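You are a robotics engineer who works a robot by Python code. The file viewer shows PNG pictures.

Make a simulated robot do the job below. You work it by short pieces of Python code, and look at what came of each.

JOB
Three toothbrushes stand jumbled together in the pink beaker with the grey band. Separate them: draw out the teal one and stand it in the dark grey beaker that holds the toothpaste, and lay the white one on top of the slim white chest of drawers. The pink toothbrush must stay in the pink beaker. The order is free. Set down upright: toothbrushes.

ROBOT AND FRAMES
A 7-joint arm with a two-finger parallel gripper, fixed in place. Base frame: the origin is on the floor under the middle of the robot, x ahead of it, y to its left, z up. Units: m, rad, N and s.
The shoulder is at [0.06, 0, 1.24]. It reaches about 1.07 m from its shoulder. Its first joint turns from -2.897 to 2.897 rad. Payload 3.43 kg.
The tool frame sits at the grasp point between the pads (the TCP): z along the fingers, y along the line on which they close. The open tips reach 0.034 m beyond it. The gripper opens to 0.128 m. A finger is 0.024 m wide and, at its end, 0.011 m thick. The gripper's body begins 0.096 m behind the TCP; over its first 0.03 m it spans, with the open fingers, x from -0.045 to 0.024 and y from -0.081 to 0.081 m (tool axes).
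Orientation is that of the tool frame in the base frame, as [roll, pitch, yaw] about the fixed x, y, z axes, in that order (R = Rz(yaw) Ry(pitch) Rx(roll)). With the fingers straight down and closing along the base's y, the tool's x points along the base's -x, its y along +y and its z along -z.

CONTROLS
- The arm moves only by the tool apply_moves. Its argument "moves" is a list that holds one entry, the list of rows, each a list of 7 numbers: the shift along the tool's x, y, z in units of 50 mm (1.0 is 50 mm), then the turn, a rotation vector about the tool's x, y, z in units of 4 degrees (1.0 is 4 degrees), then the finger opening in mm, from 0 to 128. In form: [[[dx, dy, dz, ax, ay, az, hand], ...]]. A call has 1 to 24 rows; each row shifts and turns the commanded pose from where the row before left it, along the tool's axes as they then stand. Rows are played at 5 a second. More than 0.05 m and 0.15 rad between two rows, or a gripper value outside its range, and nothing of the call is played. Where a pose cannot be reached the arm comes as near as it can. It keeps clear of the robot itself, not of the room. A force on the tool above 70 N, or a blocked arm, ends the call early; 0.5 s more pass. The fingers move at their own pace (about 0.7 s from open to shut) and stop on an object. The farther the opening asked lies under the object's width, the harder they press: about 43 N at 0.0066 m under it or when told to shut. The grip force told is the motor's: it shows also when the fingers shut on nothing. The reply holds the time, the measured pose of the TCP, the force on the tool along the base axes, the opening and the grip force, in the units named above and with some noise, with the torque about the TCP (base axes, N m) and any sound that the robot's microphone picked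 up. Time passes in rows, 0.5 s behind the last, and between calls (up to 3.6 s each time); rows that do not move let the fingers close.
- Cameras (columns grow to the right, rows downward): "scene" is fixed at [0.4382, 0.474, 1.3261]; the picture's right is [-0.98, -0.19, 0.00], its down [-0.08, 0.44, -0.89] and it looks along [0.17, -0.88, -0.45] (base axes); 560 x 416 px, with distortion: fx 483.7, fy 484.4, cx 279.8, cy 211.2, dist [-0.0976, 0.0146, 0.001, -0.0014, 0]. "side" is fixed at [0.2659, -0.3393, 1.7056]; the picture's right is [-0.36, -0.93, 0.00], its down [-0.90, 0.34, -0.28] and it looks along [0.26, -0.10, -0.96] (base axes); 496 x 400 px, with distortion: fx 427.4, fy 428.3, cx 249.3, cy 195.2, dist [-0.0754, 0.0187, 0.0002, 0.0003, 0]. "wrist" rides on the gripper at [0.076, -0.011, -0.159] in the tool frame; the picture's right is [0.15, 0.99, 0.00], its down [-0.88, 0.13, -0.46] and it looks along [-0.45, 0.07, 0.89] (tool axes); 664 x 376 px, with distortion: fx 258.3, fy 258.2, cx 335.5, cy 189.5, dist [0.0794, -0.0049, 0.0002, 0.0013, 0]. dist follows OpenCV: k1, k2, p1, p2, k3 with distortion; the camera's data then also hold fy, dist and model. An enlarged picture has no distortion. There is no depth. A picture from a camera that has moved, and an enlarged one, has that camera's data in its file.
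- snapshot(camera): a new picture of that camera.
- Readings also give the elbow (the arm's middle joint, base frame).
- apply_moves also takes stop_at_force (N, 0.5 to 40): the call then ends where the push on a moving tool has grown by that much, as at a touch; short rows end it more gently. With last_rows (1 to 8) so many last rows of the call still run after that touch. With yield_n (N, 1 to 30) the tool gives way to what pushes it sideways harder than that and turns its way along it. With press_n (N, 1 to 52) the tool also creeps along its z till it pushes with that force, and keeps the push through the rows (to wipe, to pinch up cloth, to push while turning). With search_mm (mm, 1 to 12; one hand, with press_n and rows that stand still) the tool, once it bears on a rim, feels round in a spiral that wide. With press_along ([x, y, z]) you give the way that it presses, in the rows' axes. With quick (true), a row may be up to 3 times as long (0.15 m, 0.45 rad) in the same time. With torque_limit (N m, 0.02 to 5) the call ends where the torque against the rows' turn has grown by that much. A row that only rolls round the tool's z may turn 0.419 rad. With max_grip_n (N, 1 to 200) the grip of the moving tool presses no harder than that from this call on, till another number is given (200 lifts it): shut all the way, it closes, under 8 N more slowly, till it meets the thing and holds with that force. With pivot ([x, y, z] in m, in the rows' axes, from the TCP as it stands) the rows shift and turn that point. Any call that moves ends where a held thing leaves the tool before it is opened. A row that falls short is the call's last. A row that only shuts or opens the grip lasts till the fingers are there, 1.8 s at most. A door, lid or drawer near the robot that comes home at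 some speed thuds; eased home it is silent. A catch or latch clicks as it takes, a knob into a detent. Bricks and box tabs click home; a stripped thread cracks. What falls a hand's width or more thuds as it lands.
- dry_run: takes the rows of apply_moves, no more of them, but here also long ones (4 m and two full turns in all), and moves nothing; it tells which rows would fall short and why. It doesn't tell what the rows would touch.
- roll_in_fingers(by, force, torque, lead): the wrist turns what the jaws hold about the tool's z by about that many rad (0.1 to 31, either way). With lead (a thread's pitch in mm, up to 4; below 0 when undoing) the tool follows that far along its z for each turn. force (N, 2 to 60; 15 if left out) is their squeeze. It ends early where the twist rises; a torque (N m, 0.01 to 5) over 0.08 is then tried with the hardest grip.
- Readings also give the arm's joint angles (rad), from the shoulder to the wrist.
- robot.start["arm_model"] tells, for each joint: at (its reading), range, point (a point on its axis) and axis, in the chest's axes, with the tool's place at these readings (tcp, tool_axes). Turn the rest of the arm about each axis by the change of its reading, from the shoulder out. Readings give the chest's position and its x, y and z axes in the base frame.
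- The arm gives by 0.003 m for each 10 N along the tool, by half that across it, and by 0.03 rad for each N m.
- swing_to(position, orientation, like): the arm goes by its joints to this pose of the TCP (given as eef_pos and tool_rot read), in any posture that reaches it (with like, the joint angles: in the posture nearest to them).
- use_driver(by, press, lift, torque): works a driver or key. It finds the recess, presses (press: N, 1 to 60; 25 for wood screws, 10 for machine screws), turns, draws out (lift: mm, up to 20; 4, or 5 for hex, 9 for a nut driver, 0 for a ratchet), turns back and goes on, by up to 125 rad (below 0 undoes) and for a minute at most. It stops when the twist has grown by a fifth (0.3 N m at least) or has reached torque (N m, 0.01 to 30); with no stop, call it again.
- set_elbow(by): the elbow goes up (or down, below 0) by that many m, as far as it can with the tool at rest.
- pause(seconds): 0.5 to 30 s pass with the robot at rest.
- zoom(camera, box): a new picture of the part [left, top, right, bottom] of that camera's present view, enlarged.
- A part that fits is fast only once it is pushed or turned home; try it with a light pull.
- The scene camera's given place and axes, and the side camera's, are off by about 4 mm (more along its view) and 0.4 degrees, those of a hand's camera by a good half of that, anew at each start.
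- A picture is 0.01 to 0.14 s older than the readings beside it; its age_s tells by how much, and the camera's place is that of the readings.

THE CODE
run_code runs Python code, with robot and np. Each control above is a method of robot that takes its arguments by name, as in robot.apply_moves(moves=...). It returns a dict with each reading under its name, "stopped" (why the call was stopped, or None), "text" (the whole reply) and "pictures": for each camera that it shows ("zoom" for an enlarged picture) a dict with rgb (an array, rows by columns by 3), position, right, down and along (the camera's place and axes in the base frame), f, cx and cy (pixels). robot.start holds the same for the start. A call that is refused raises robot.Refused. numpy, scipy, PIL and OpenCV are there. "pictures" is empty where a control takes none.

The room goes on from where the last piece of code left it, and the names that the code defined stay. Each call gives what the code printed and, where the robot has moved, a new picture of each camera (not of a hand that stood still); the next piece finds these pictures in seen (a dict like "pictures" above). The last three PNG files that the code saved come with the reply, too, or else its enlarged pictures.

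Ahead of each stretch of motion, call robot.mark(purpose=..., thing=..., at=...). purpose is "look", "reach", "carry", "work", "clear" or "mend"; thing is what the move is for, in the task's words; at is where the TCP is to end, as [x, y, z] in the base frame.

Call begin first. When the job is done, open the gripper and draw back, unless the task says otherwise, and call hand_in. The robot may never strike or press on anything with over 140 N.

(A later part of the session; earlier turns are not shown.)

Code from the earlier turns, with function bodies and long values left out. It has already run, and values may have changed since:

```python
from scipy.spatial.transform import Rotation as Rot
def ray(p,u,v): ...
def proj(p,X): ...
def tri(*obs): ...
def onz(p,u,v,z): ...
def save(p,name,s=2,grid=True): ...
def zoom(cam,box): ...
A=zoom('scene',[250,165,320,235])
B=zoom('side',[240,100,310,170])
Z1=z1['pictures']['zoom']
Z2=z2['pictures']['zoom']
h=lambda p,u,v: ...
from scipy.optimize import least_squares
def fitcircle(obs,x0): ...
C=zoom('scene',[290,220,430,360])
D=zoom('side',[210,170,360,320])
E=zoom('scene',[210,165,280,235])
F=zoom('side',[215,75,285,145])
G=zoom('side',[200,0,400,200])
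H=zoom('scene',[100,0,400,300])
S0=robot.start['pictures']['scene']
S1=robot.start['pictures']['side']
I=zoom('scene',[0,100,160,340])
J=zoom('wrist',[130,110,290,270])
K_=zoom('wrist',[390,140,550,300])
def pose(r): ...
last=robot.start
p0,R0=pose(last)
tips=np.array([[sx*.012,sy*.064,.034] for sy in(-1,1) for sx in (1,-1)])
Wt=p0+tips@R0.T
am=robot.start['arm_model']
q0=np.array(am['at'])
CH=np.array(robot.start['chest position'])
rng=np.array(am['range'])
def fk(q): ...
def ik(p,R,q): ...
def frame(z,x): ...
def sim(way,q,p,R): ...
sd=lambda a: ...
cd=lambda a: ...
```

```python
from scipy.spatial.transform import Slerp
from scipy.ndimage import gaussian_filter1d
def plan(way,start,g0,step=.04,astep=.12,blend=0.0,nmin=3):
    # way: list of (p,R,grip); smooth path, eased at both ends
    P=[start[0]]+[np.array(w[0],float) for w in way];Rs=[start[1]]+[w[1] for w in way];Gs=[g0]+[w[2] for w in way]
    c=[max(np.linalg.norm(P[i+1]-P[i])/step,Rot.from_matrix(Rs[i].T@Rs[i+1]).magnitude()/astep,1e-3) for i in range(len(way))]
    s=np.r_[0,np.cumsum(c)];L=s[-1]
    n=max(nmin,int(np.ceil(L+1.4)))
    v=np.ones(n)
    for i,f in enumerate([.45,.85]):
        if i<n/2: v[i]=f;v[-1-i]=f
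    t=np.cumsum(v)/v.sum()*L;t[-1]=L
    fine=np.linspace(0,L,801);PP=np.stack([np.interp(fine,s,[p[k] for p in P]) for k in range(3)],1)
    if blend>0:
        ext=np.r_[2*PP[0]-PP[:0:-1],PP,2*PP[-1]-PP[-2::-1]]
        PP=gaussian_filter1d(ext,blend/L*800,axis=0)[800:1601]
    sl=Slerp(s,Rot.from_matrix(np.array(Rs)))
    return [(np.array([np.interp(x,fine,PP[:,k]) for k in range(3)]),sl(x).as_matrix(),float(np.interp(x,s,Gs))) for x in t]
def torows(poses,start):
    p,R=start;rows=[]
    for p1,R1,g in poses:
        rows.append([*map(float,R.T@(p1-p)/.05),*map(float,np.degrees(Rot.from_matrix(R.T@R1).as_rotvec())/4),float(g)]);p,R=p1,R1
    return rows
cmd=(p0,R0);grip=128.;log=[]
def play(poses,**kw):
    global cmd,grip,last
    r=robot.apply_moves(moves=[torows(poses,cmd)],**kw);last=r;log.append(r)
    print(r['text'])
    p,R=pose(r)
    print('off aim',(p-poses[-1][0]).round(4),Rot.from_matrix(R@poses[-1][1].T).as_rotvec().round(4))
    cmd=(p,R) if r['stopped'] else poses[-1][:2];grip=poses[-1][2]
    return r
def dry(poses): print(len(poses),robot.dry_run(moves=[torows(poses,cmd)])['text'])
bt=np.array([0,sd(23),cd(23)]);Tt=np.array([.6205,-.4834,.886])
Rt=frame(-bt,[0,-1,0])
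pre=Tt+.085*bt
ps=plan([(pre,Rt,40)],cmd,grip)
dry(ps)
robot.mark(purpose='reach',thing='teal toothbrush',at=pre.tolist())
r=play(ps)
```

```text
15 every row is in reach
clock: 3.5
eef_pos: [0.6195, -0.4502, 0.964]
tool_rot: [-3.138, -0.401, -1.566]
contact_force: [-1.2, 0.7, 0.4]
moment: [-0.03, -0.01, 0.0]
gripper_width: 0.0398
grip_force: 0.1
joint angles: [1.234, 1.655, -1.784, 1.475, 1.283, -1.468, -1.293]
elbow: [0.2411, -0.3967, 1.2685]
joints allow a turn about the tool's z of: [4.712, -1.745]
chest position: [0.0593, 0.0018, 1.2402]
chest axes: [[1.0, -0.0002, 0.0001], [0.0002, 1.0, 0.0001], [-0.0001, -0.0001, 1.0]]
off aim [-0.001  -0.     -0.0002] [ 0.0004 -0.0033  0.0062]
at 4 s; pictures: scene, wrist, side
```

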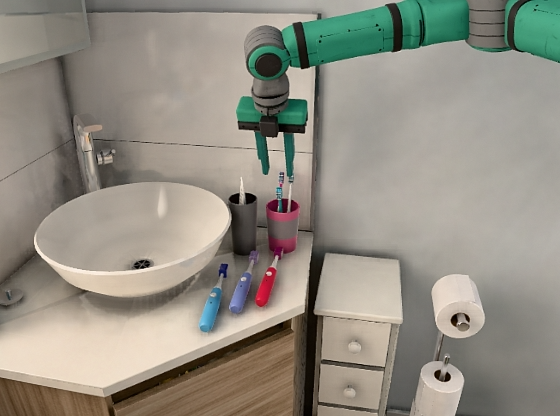

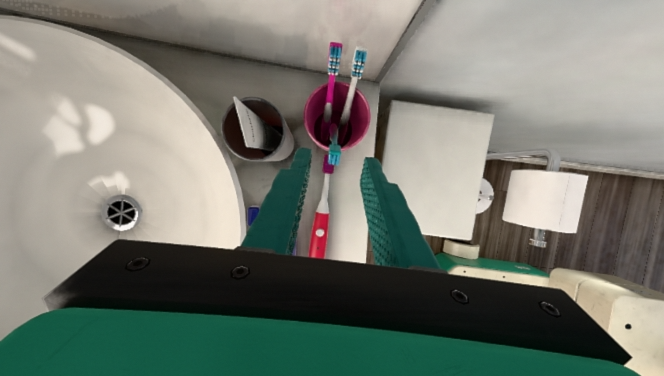

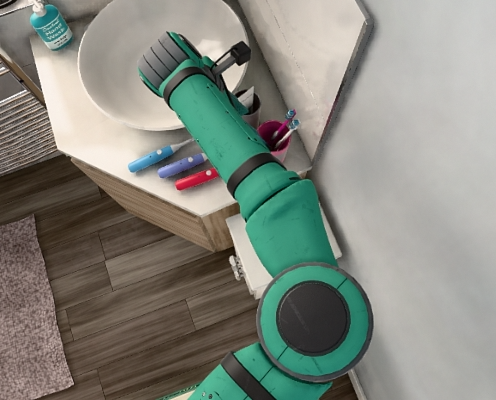

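```python
W1=zoom('wrist',[285,115,395,190]);save(W1,'a.png')
W2=zoom('wrist',[215,35,415,175]);save(W2,'b.png')
S2=zoom('scene',[240,140,320,220]);save(S2,'c.png')
P1=pose(last);seen1=dict(seen)
```

```text
at 4 s; pictures: a.png, b.png, c.png
```

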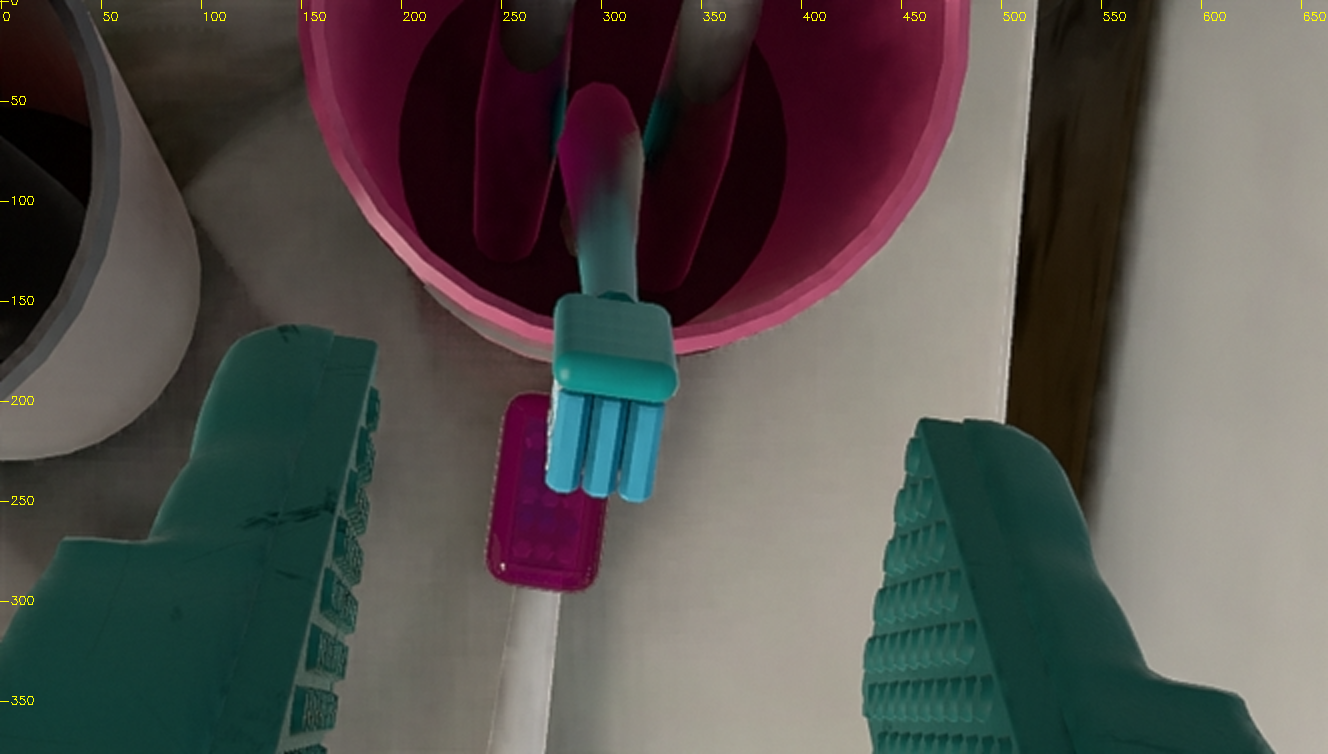

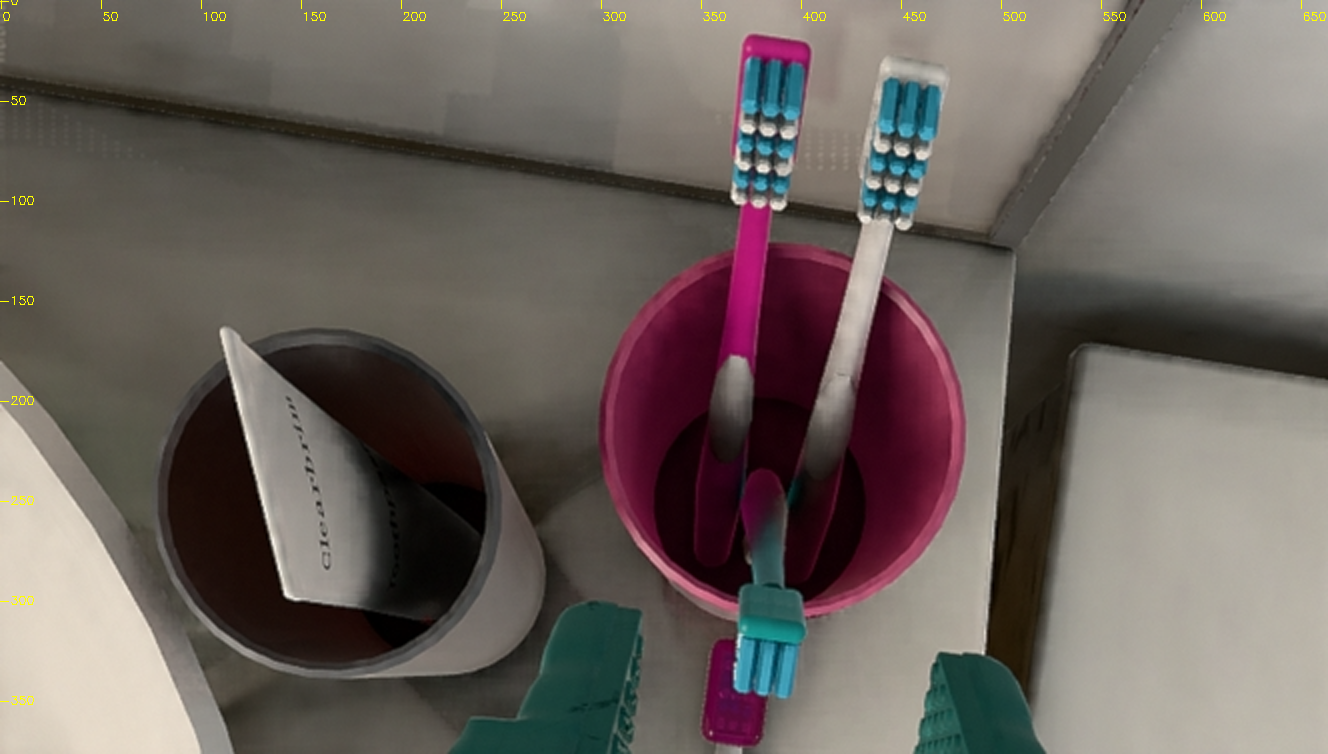

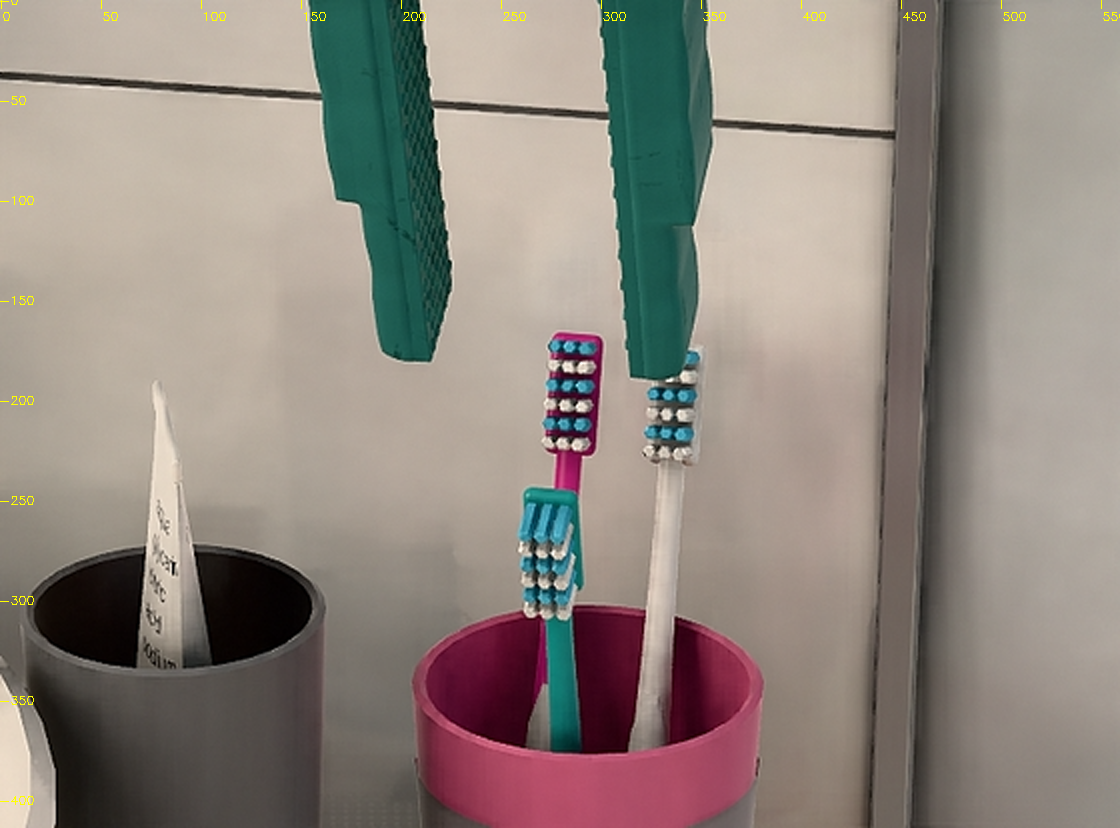

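```python
W3=zoom('wrist',[300,35,390,110]);save(W3,'a.png')
W4=zoom('wrist',[215,90,300,170])
def gam(p,g=.5):
    q=dict(p);q['rgb']=(255*(p['rgb']/255.)**g).astype(np.uint8);return q
save(gam(W4),'b.png')
```

```text
at 4 s; pictures: a.png, b.png
```

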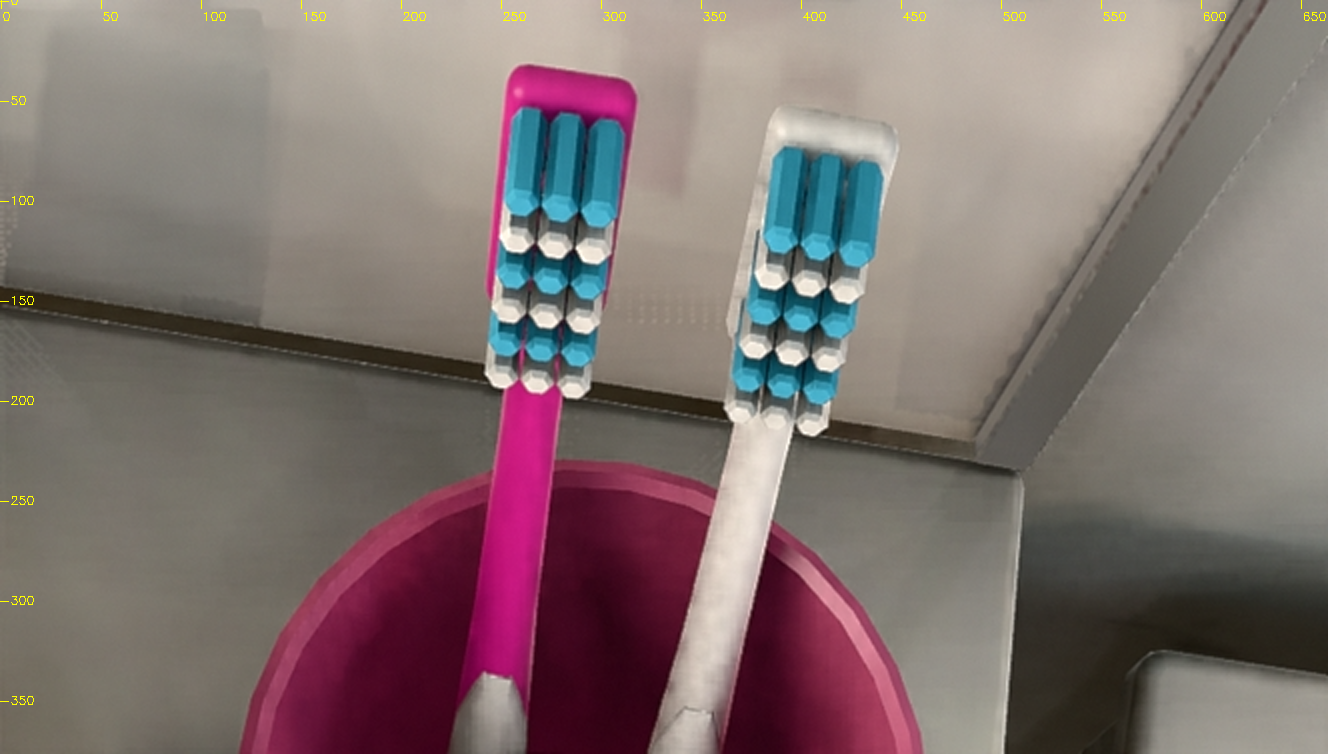

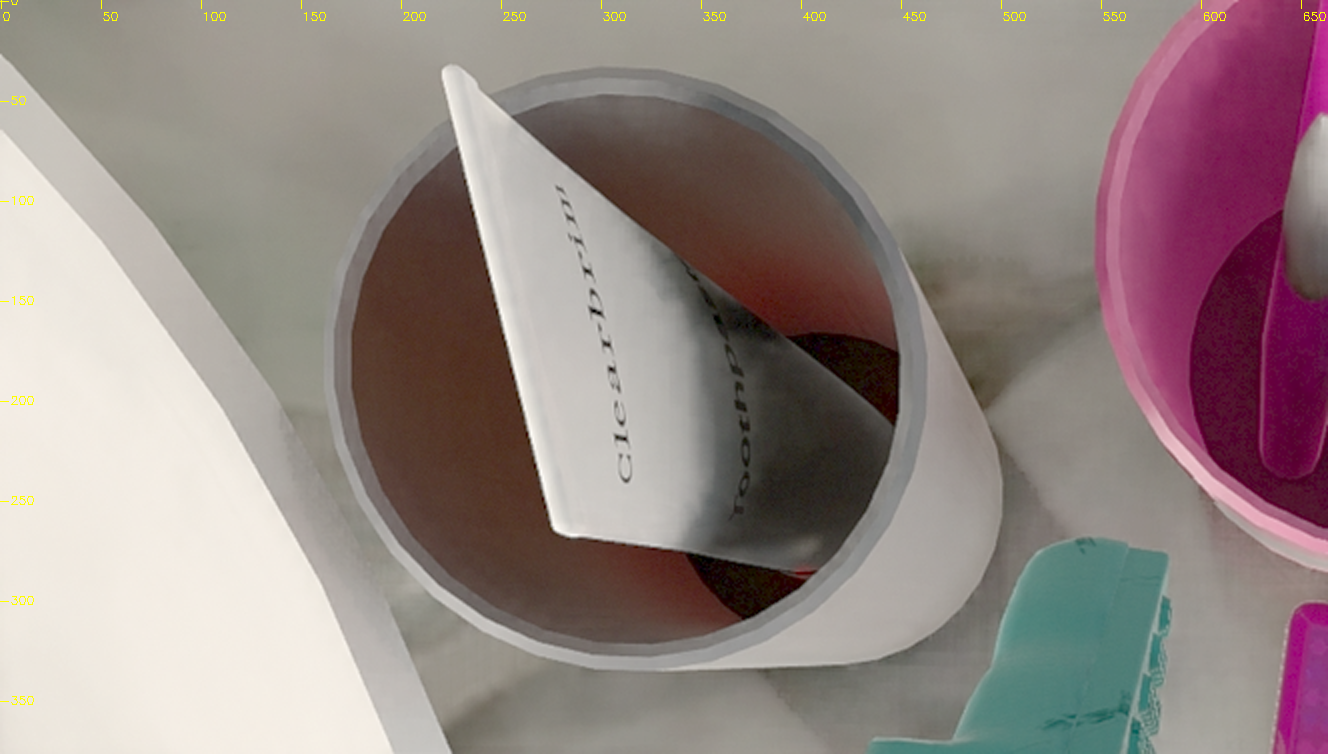

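```python
def tag(p,cam,P=None): p['cam']=cam;p['P']=P;return p
for p in (A,C,E,H,I,Z1,S2,S0): tag(p,0)
for p in (B,D,F,G,Z2,S1): tag(p,1)
for p in (J,K_): tag(p,2,(p0,R0))
for p in (W1,W2,W3,W4): tag(p,2,P1)
feat={
'teal top':[h(A,490,268),h(B,256,342),h(W1,617,378)],
'pink top':[h(A,521,86),h(B,718,128),h(W3,573,91)],
'white top':[h(A,637,97),h(B,768,237),h(W3,834,132)],
'pink tt':[h(A,513,101),h(B,662,144),h(W3,561,208)],
'white tt':[h(A,628,111),h(B,713,249),h(W3,819,247)],
'pink tb':[h(A,506,211),h(B,616,208),h(W3,538,382)],
'white tb':[h(A,621,220),h(B,664,312),h(W3,775,418)],
'white grip':[h(A,607,499),h(B,567,454),h(W3,697,710)],
'pink grip':[h(B,524,349),h(W3,497,675)],
'crimp far':[h(E,514,139),h(F,535,128),h(W4,451,67)],
'crimp near':[h(E,539,232),h(F,359,265),h(W4,561,532)],
'counter corner':[(Z1,457,299),(Z2,412,340),h(W3,1023,473)],
'chest a':[h(C,351,192),h(D,636,88),h(W3,1145,650)],
'chest b':[h(C,784,234),h(D,794,443)],'chest c':[h(C,804,576),h(D,324,628)],'chest d':[h(C,287,518),h(D,184,255)]}
fing=[(h(J,849,146),(p0,R0),.128,1,-1),(h(K_,455,116),(p0,R0),.128,1,1),(h(J,850,281),(p0,R0),.128,-1,-1),(h(K_,414,238),(p0,R0),.128,-1,1),
(h(I,465,560),(p0,R0),.128,1,-1),(h(I,412,555),(p0,R0),.128,-1,-1),(h(I,279,769),(p0,R0),.128,1,1),
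(h(W1,377,342),P1,.04,1,-1),(h(W1,919,418),P1,.04,1,1),(h(S2,431,361),P1,.04,-1,-1),(h(S2,631,377),P1,.04,-1,1)]
def corr(p,x=None):
    x=CAL if x is None else x
    c=x[6*p['cam']:6*p['cam']+6];t,w=c[:3],c[3:]
    if p['cam']==2: t=p['P'][1]@t;w=p['P'][1]@w
    M=Rot.from_rotvec(w).as_matrix();q=dict(p);q['position']=p['position']+t
    for k in('right','down','along'):q[k]=M@p[k]
    return q
def bundle():
    global CAL,PT
    names=list(feat)
    def rr(o,X,x,s):
        p,u,v=o;oo,d=ray(corr(p,x),u,v);e=X-oo;return (e-d*(e@d))/s
    def res(x):
        r=[x[:18]/np.r_[[.003]*3,[.005]*3,[.003]*3,[.005]*3,[.002]*3,[.003]*3],(x[18:21]-[.001,0,0])/[.001,.0007,.0005]]
        for i,n in enumerate(names):
            for o in feat[n]: r.append(rr(o,x[21+3*i:24+3*i],x,.0012 if n.startswith('c') and 'crimp' not in n else .0005))
        for o,P,g,sx,sy in fing: r.append(rr(o,P[0]+P[1]@[sx*(.012+x[20]),sy*(g/2+x[18]),.034+x[19]],x,.0005))
        return np.concatenate(r)
    x0=np.r_[np.zeros(21),np.concatenate([tri(*feat[n])[0] for n in names])]
    s=least_squares(res,x0);CAL=s.x[:18];print('cost',s.cost,'max',abs(s.fun).max());print(CAL.reshape(3,6).round(4),s.x[18:21].round(4))
    PT={n:s.x[21+3*i:24+3*i] for i,n in enumerate(names)}
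    for n in names:print(n,PT[n].round(4))
bundle()
hc=lambda p,u,v:h(corr(p),u,v)
print('pink rim',fitcircle([hc(A,333,485),hc(A,733,485),hc(A,540,395),hc(A,530,574),hc(B,475,229),hc(B,277,410),hc(B,675,410),hc(B,480,594),hc(W2,599,430),hc(W2,965,430),hc(W2,785,243),hc(W2,830,611)],[.6,-.5,.83,.04]))
print('grey rim',fitcircle([hc(E,358,402),hc(E,707,400),hc(E,560,325),hc(E,530,477),hc(F,282,315),hc(F,621,315),hc(F,440,165),hc(F,455,465),hc(W4,324,365),hc(W4,927,365),hc(W4,622,66),hc(W4,630,670)],[.7,-.5,.85,.035]))
```

```text
cost 10.076311906941957 max 1.4453061042948547
[[-0.0012  0.0029 -0.0014  0.0013  0.0022  0.0005]
 [ 0.0007  0.003  -0.0006  0.0026 -0.0016  0.0036]
 [-0.0003 -0.0006  0.0029 -0.001  -0.0006  0.002 ]] [ 0.001  -0.0005 -0.0003]
teal top [ 0.6204 -0.4769  0.8899]
pink top [ 0.6328 -0.5747  0.8858]
white top [ 0.609  -0.5752  0.8851]
pink tt [ 0.6325 -0.5634  0.8873]
white tt [ 0.6092 -0.5642  0.8867]
pink tb [ 0.6324 -0.5557  0.8666]
white tb [ 0.609  -0.5561  0.8664]
white grip [ 0.6088 -0.5405  0.812 ]
pink grip [ 0.6327 -0.5404  0.8142]
crimp far [ 0.716  -0.5125  0.8933]
crimp near [ 0.7005 -0.4707  0.8931]
counter corner [ 0.5566 -0.6086  0.711 ]
chest a [ 0.5208 -0.6016  0.6566]
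chest b [ 0.3318 -0.602   0.6578]
chest c [ 0.3309 -0.3652  0.6597]
chest d [ 0.5196 -0.3644  0.6581]
pink rim (array([ 0.6207, -0.5243,  0.8225,  0.0398]), array([ 0.    , -0.0002,  0.0004,  0.0003, -0.0003, -0.0002,  0.0002,
       -0.    ,  0.0001, -0.0002, -0.0002,  0.0001]))
grey rim (array([ 0.7083, -0.4918,  0.8479,  0.0339]), array([ 0.0001, -0.0002,  0.0006,  0.0005, -0.0002,  0.0002, -0.0007,
       -0.0002,  0.0001, -0.0002, -0.    ,  0.0001]))
at 4 s; pictures: none, as the robot has not moved
```

```python
for z in (.718,.722): print('teal tail',onz(*hc(W1,600,100),z),'white tail',onz(*hc(W1,660,280),z),'pink tail',onz(*hc(W1,505,250),z))
print('teal at rim',onz(*hc(W1,608,305),.8225))
print('teal head base corner',tri(hc(A,527,377),hc(W1,668,309)))
print('teal neck',tri(hc(A,508,562),hc(B,345,452)))
print('grey floor',[ (onz(*hc(W4,u,v),.717)-[.7083,-.4918,0]).round(4) for u,v in [(820,333),(895,349),(688,558),(752,618)]])
for z in (.735,.75):print('tube edge',[ (onz(*hc(W4,u,v),z)-[.7083,-.4918,0]).round(4) for u,v in [(891,425),(815,571)]])
for n,a,b,z in [('head w',(W1,556,372),(W1,679,386),.888),('neck w',(W3,724,460),(W3,781,468),.85),('neck w2',(W3,690,620),(W3,752,628),.823),('handle',(W1,557,150),(W1,643,160),.77),('tail w',(W1,474,235),(W1,538,243),.725)]:
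    print(n,np.linalg.norm(onz(*hc(*a),z)-onz(*hc(*b),z)))
print('tool-frame head top',P1[1].T@(PT['teal top']-P1[0]))
```

```text
teal tail [ 0.6209 -0.5317  0.718 ] white tail [ 0.6075 -0.5052  0.718 ] pink tail [ 0.6326 -0.5063  0.718 ]
teal tail [ 0.621 -0.531  0.722] white tail [ 0.6078 -0.5048  0.722 ] pink tail [ 0.6326 -0.5059  0.722 ]
teal at rim [ 0.6194 -0.4901  0.8225]
teal head base corner (array([ 0.6149, -0.4866,  0.8634]), [0.0002, 0.0002])
teal neck (array([ 0.6216, -0.4972,  0.8185]), [0.001, 0.001])
grey floor [array([ 0.0043, -0.0252,  0.717 ]), array([-0.0082, -0.0244,  0.717 ]), array([0.0214, 0.0147, 0.717 ]), array([0.0098, 0.0231, 0.717 ])]
tube edge [array([-0.012, -0.01 ,  0.735]), array([-0.0029,  0.0147,  0.735 ])]
tube edge [array([-0.0144, -0.0084,  0.75  ]), array([-0.0056,  0.0153,  0.75  ])]
head w 0.011806777714516384
neck w 0.005900847396772677
neck w2 0.007102816342831903
handle 0.012006664815842916
tail w 0.010001999800039888
tool-frame head top [-0.00437115 -0.00047176  0.07868285]
at 4 s; pictures: none, as the robot has not moved
```

```python
bt=np.array([0,sd(17.6),cd(17.6)]);Tt=PT['teal top'];Rt=frame(-bt,[0,-1,0])
gp=Tt+.009*bt+.002*Rt[:,0]+[.0005,0,0]
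ps=plan([(gp,Rt,24)],cmd,grip,step=.018)
ps+=[(gp,Rt,0)]
robot.mark(purpose='reach',thing='teal toothbrush',at=gp.tolist())
r=play(ps,max_grip_n=20)
P2=pose(last)
W5=tag(zoom('wrist',[285,115,395,190]),2,P2);save(W5,'a.png')
S3=tag(zoom('scene',[240,160,320,240]),0);save(S3,'b.png')
```

```text
clock: 6.2
eef_pos: [0.6213, -0.4766, 0.8974]
tool_rot: [-3.138, -0.309, -1.57]
contact_force: [0.0, 0.0, -1.0]
moment: [0.01, 0.0, -0.02]
gripper_width: 0.011
grip_force: 19.0
joint angles: [1.229, 1.552, -1.801, 1.326, 1.295, -1.379, -1.41]
elbow: [0.2441, -0.3979, 1.2196]
joints allow a turn about the tool's z of: [5.585, -1.571]
chest position: [0.0593, 0.0018, 1.2402]
chest axes: [[1.0, -0.0002, 0.0001], [0.0002, 1.0, 0.0001], [-0.0001, -0.0001, 1.0]]
off aim [ 0.0004 -0.0005 -0.0016] [-0.0018 -0.0034  0.0019]
at 6 s; pictures: scene, wrist, side, a.png, b.png
```

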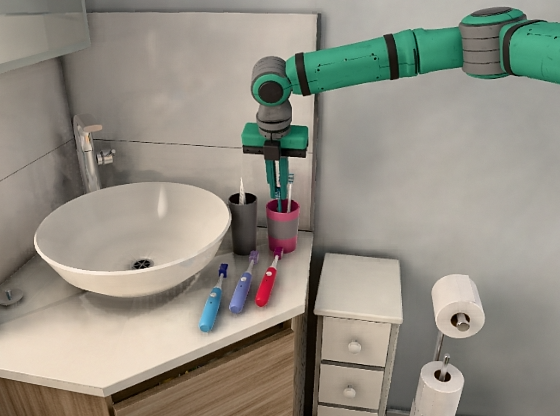

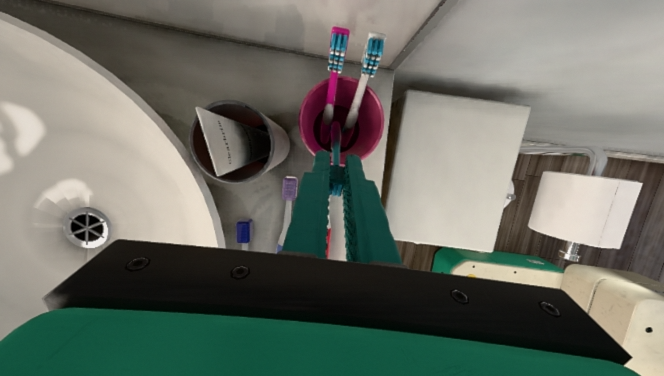

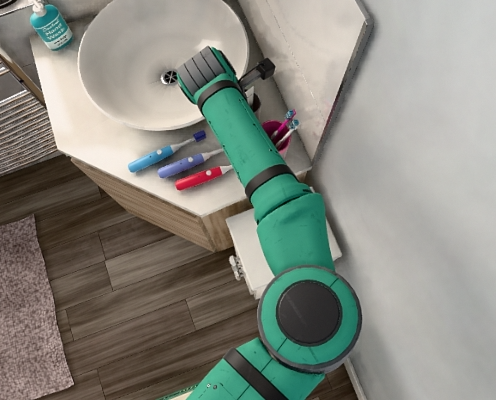

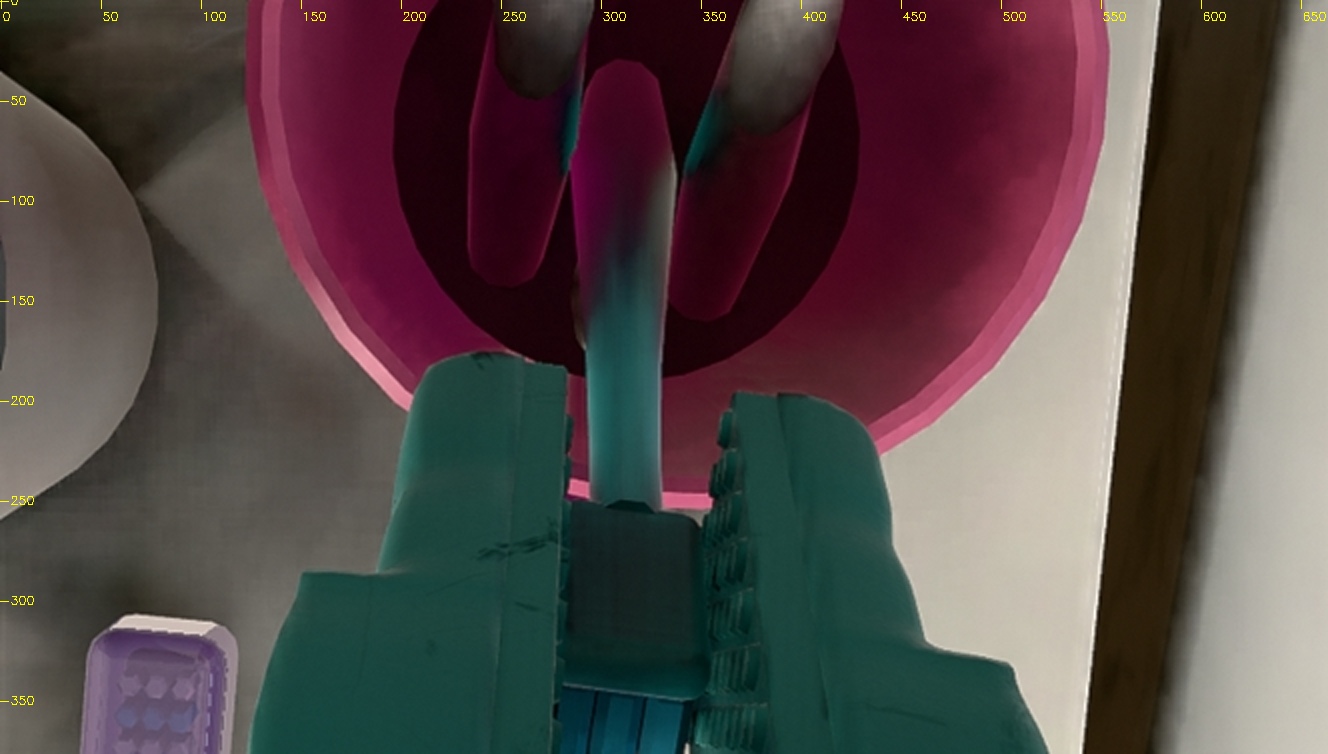

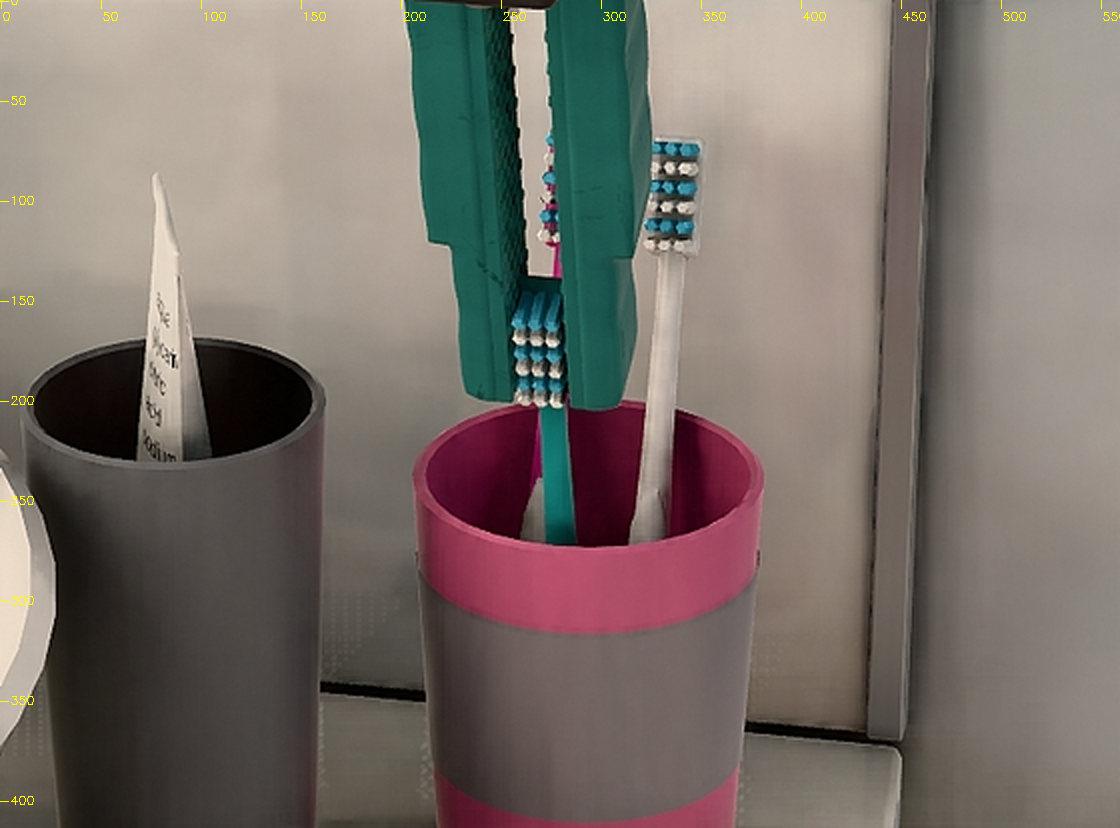

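```python
tailT=P2[1].T@(np.array([.621,-.5315,.716])-P2[0]);print('tail in tool',tailT)
cr=PT['crimp far']-PT['crimp near'];nrm=np.array([cr[1],-cr[0],0]);nrm/=np.linalg.norm(nrm);print(nrm)
GC=np.array([.7083,-.4918,0])
Rg=frame([0,0,-1],nrm)
hover=GC+.0205*nrm+[0,0,.864]-Rg@tailT
up=np.array([.621,-.462,1.048])
ps=plan([(up,Rt,0),(hover,Rg,0)],cmd,grip,step=.018,astep=.115,blend=1.0)
for p,R,g in ps: print('tail',(p+R@tailT).round(3),'cam',(p+R@[.085,-.011,-.17]).round(3))
dry(ps)
```

```text
tail in tool [-0.00286527  0.00102454  0.18950145]
[-0.93760041 -0.34771464  0.        ]
tail [ 0.62  -0.53   0.725] cam [ 0.632 -0.505  1.095]
tail [ 0.62  -0.528  0.74 ] cam [ 0.632 -0.504  1.11 ]
tail [ 0.62  -0.527  0.758] cam [ 0.632 -0.502  1.127]
tail [ 0.62  -0.525  0.775] cam [ 0.632 -0.5    1.145]
tail [ 0.62  -0.524  0.793] cam [ 0.632 -0.499  1.162]
tail [ 0.62  -0.522  0.81 ] cam [ 0.632 -0.497  1.18 ]
tail [ 0.62  -0.52   0.828] cam [ 0.632 -0.495  1.197]
tail [ 0.62  -0.519  0.844] cam [ 0.632 -0.494  1.214]
tail [ 0.622 -0.519  0.858] cam [ 0.634 -0.494  1.227]
tail [ 0.623 -0.516  0.864] cam [ 0.632 -0.499  1.233]
tail [ 0.626 -0.514  0.865] cam [ 0.63  -0.507  1.235]
tail [ 0.631 -0.513  0.864] cam [ 0.629 -0.514  1.235]
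tail [ 0.636 -0.511  0.864] cam [ 0.627 -0.521  1.234]
tail [ 0.641 -0.509  0.863] cam [ 0.624 -0.527  1.233]
tail [ 0.647 -0.507  0.863] cam [ 0.622 -0.531  1.232]
tail [ 0.654 -0.505  0.863] cam [ 0.62  -0.535  1.23 ]
tail [ 0.661 -0.503  0.863] cam [ 0.617 -0.538  1.229]
tail [ 0.669 -0.502  0.863] cam [ 0.615 -0.54   1.227]
tail [ 0.677 -0.5    0.863] cam [ 0.613 -0.541  1.226]
tail [ 0.685 -0.499  0.864] cam [ 0.611 -0.541  1.224]
tail [ 0.689 -0.499  0.864] cam [ 0.611 -0.541  1.224]
21 every row is in reach
at 6 s; pictures: scene, wrist, side
```

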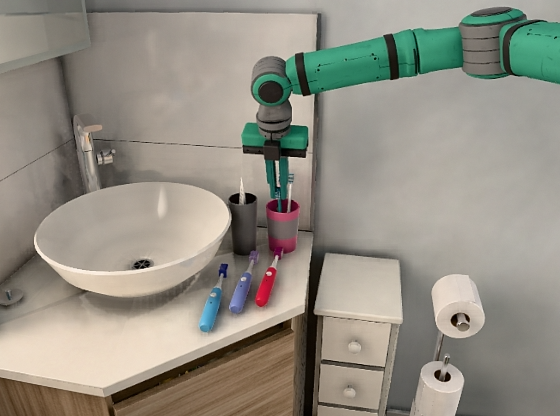

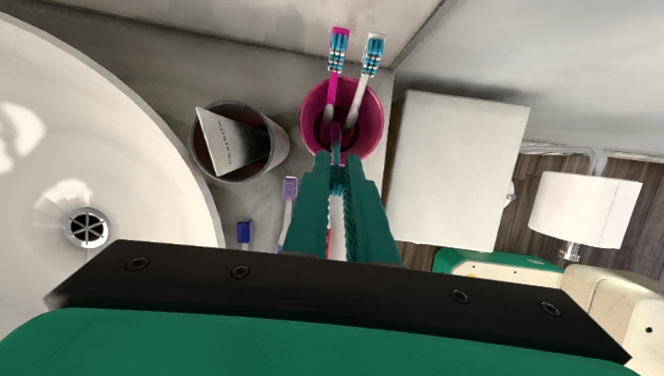

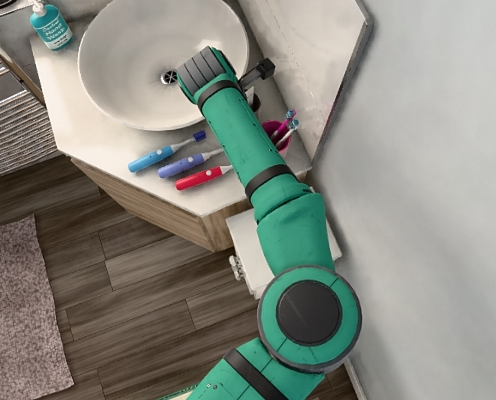

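```python
final=hover-[0,0,.147]
robot.mark(purpose='carry',thing='teal toothbrush',at=final.tolist())
r=play(ps)
P3=pose(last)
W6=tag(zoom('wrist',[290,85,400,160]),2,P3);save(gam(W6,.65),'a.png')
S4=tag(zoom('scene',[215,130,305,220]),0);save(S4,'b.png')
B4=tag(zoom('side',[220,60,310,150]),1);save(B4,'c.png')
```

```text
clock: 11.1
eef_pos: [0.6866, -0.5016, 1.0538]
tool_rot: [-3.138, 0.002, -2.784]
contact_force: [0.0, -0.2, 0.0]
moment: [0.04, 0.01, 0.0]
gripper_width: 0.011
grip_force: 18.6
joint angles: [0.979, 1.646, -1.541, 0.646, 1.592, -1.644, -0.688]
elbow: [0.3325, -0.3365, 1.2755]
joints allow a turn about the tool's z of: [3.665, -2.269]
chest position: [0.0593, 0.0019, 1.2402]
chest axes: [[1.0, 0.0001, 0.0001], [-0.0001, 1.0, 0.0001], [-0.0001, -0.0001, 1.0]]
off aim [-0.0001 -0.0007  0.0003] [-0.0027 -0.0031  0.0025]
at 11 s; pictures: scene, wrist, side, a.png, b.png, c.png
```

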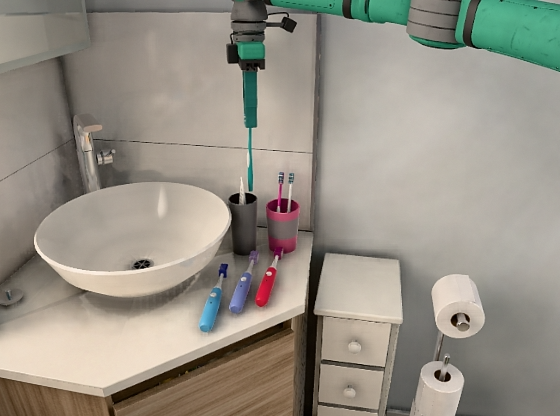

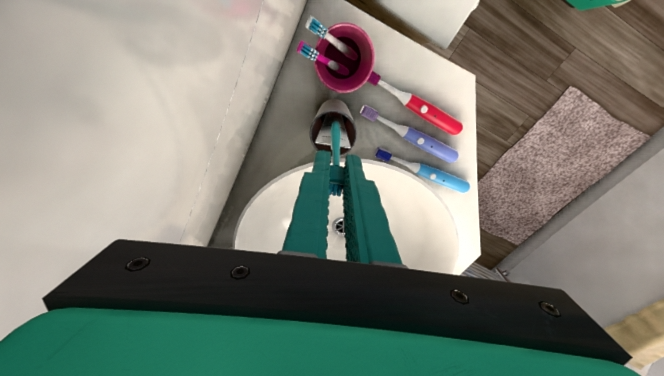

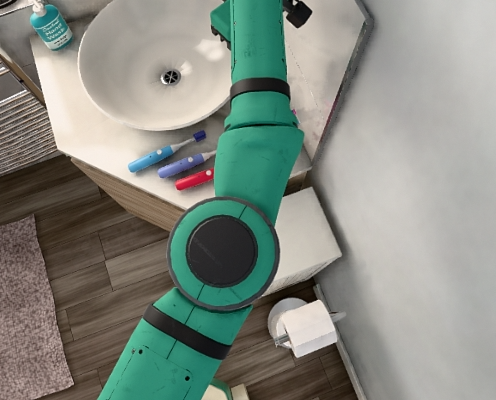

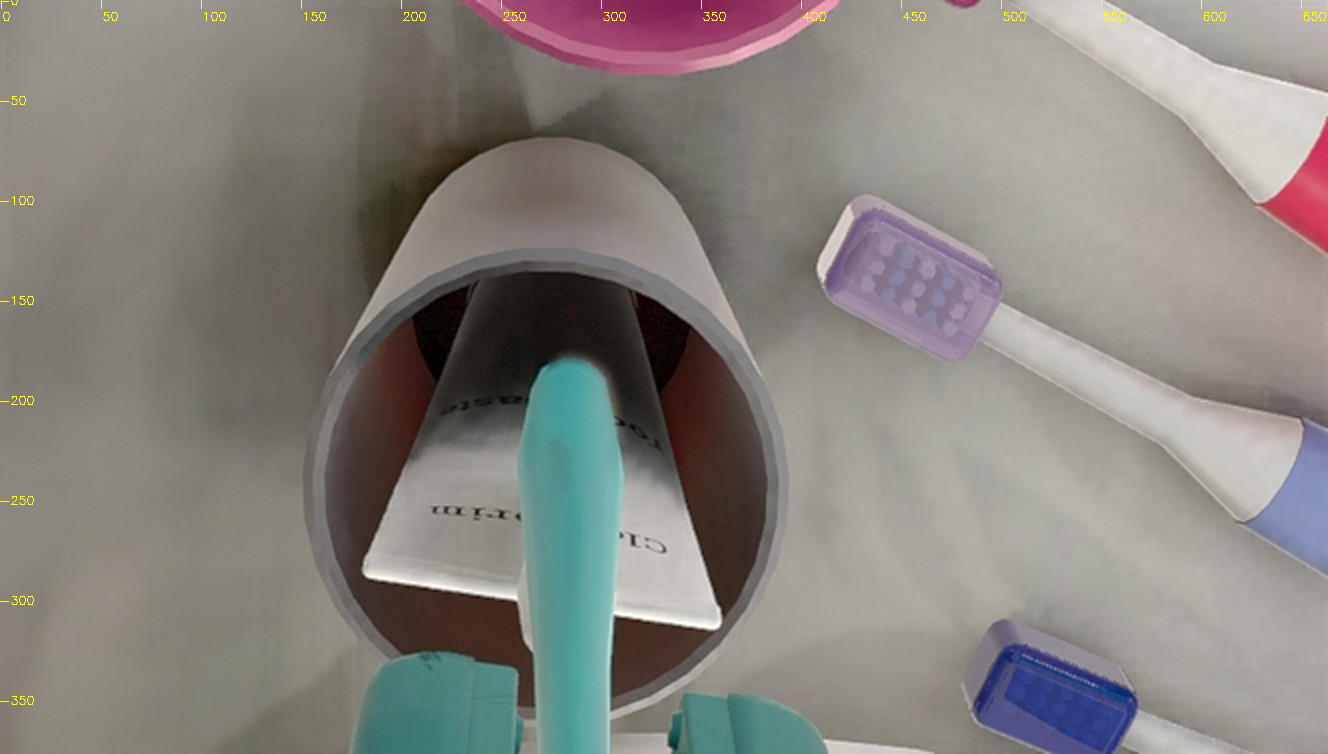

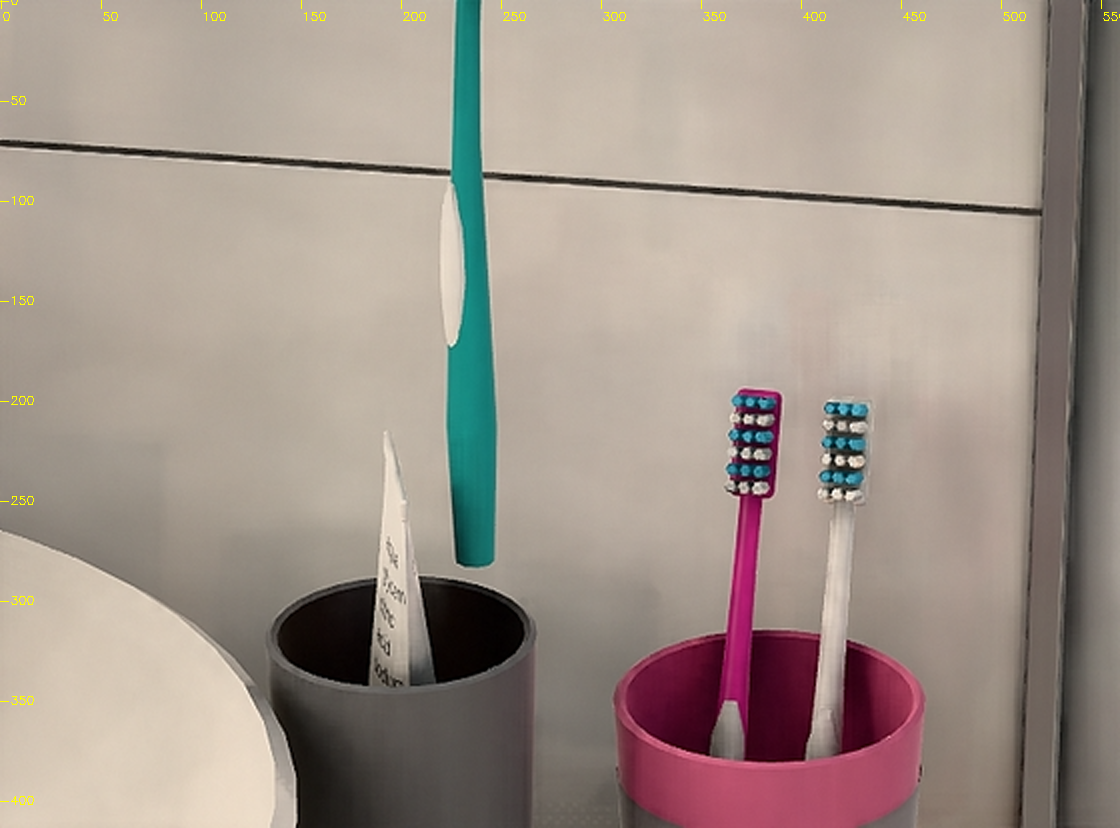

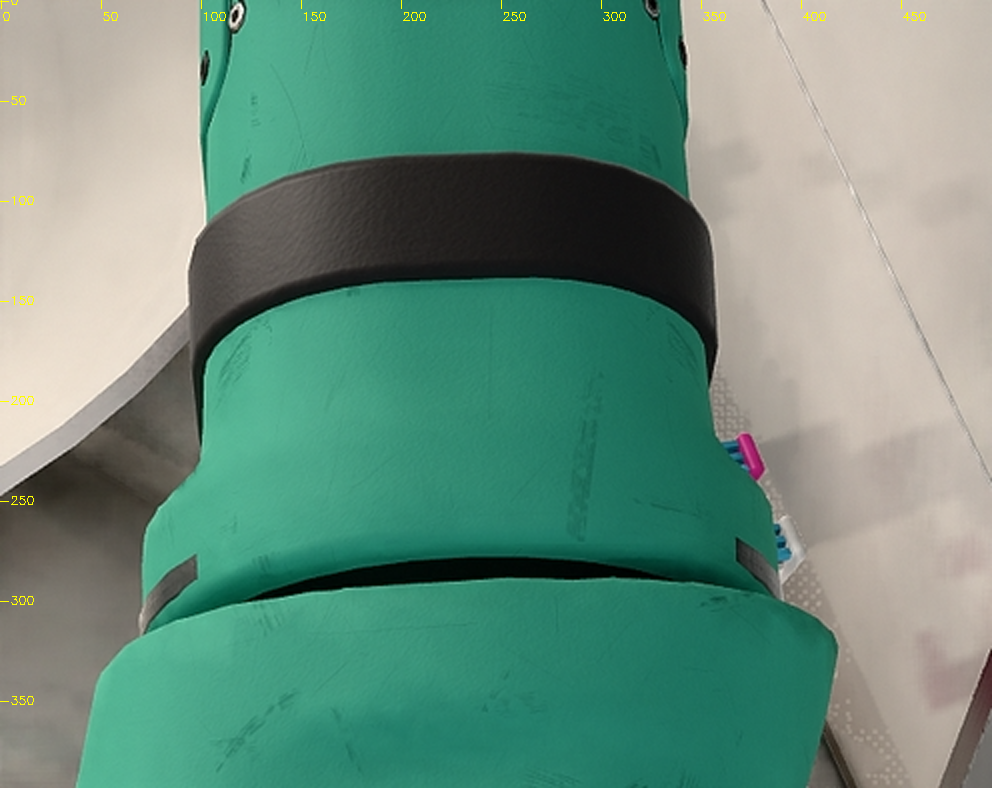

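```python
tng=np.cross([0,0,1],nrm)
def rel(X): X=np.array(X);return np.round([(X-GC)@nrm,(X-GC)@tng,X[2]],4)
t=tri(hc(S4,475,562),hc(W6,571,388));print('tail',t,rel(t[0]))
print('tail back edge',rel(onz(*hc(W6,574,357),t[0][2])))
print('rim',rel(fitcircle([hc(W6,304,480),hc(W6,788,490),hc(W6,550,248),hc(W6,620,712),hc(S4,266,635),hc(S4,537,632),hc(S4,400,693)],[.7,-.5,.85,.035])[0][:3]))
print('crimp',rel(onz(*hc(W6,363,573),.893)),rel(onz(*hc(W6,721,625),.893)))
for z in (.72,.735):print('cap',rel(onz(*hc(W6,467,292),z)),rel(onz(*hc(W6,638,302),z)))
print('floor',[rel(onz(*hc(W6,u,v),.716)) for u,v in [(414,325),(689,335),(436,375),(663,390)]])
def ony(p,u,v,y):
    o,d=ray(p,u,v);return (o+d*(y-o[1])/d[1]).round(4)
for a,b,v in [(456,495,562),(447,497,440),(440,488,265),(452,483,170),(456,480,10)]: print(rel(ony(*hc(S4,a,v),t[0][1])),rel(ony(*hc(S4,b,v),t[0][1])))
print('tube at rim',rel(ony(*hc(S4,435,680),-.495)))
```

```text
tail (array([ 0.6908, -0.5004,  0.8648]), [0.0004, 0.0004]) [0.0194 0.002  0.8648]
tail back edge [0.0238 0.0021 0.8648]
rim [1.000e-04 2.600e-03 8.463e-01]
crimp [-0.     0.025  0.893] [-1.00e-04 -2.01e-02  8.93e-01]
cap [6.00e-04 1.86e-02 7.20e-01] [ 0.0035 -0.0125  0.72  ]
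cap [0.0037 0.0185 0.735 ] [ 0.0064 -0.0118  0.735 ]
floor [array([-0.0076,  0.0277,  0.716 ]), array([-0.0019, -0.023 ,  0.716 ]), array([-0.0161,  0.0225,  0.716 ]), array([-0.0126, -0.0199,  0.716 ])]
[0.0144 0.0038 0.8644] [2.380e-02 3.000e-04 8.653e-01]
[0.0131 0.0043 0.8973] [ 2.500e-02 -1.000e-04  8.983e-01]
[0.0127 0.0044 0.9431] [2.40e-02 3.00e-04 9.44e-01]
[0.0162 0.0032 0.9675] [2.330e-02 5.000e-04 9.681e-01]
[0.0182 0.0024 1.0072] [2.3600e-02 4.0000e-04 1.0076e+00]
tube at rim [7.900e-03 5.000e-04 8.337e-01]
at 11 s; pictures: none, as the robot has not moved
```

```python
a=cmd[0]+.0008*nrm+[0,0,-.075]
r=play(plan([(a,Rg,0)],cmd,grip,step=.018))
b=a+[0,0,-.076]
r=play(plan([(b,Rg,0)],cmd,grip,step=.006),stop_at_force=3)
P4=pose(last);print('tail',P4[0]+P4[1]@tailT)
W7=tag(zoom('wrist',[270,100,410,200]),2,P4);save(gam(W7,.65),'a.png')
S5=tag(zoom('scene',[215,165,315,265]),0);save(S5,'b.png')
```

```text
clock: 12.8
eef_pos: [0.6843, -0.4989, 0.9781]
tool_rot: [-3.138, 0.004, -2.782]
contact_force: [0.1, 0.7, -0.6]
moment: [0.04, 0.0, 0.0]
gripper_width: 0.011
grip_force: 19.3
joint angles: [1.0, 1.559, -1.581, 0.691, 1.573, -1.55, -0.665]
elbow: [0.3284, -0.343, 1.2385]
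joints allow a turn about the tool's z of: [3.665, -2.269]
chest position: [0.0593, 0.0019, 1.2402]
chest axes: [[1.0, 0.0001, 0.0], [-0.0001, 1.0, 0.0001], [0.0, -0.0001, 1.0]]
off aim [-0.0017  0.0023 -0.0004] [-0.002  -0.005   0.0045]
clock: 16.8
eef_pos: [0.6858, -0.5002, 0.9029]
tool_rot: [-3.14, -0.001, -2.784]
contact_force: [-0.4, 0.3, -0.5]
moment: [0.06, -0.05, 0.03]
gripper_width: 0.011
grip_force: 18.7
joint angles: [0.969, 1.473, -1.62, 0.623, 1.552, -1.464, -0.7]
elbow: [0.336, -0.3335, 1.1953]
joints allow a turn about the tool's z of: [3.665, -2.269]
chest position: [0.0593, 0.0019, 1.2402]
chest axes: [[1.0, 0.0001, 0.0001], [-0.0001, 1.0, 0.0001], [-0.0001, -0.0001, 1.0]]
stopped in row 15: the force on the tool changed by as much as was asked; the commanded pose now lies on the row's line, as far along as the tool got
off aim [-0.0002  0.001   0.0004] [-0.0018  0.0004  0.0025]
tail [ 0.68805353 -0.49858642  0.71339439]
at 17 s; pictures: scene, wrist, side, a.png, b.png
```

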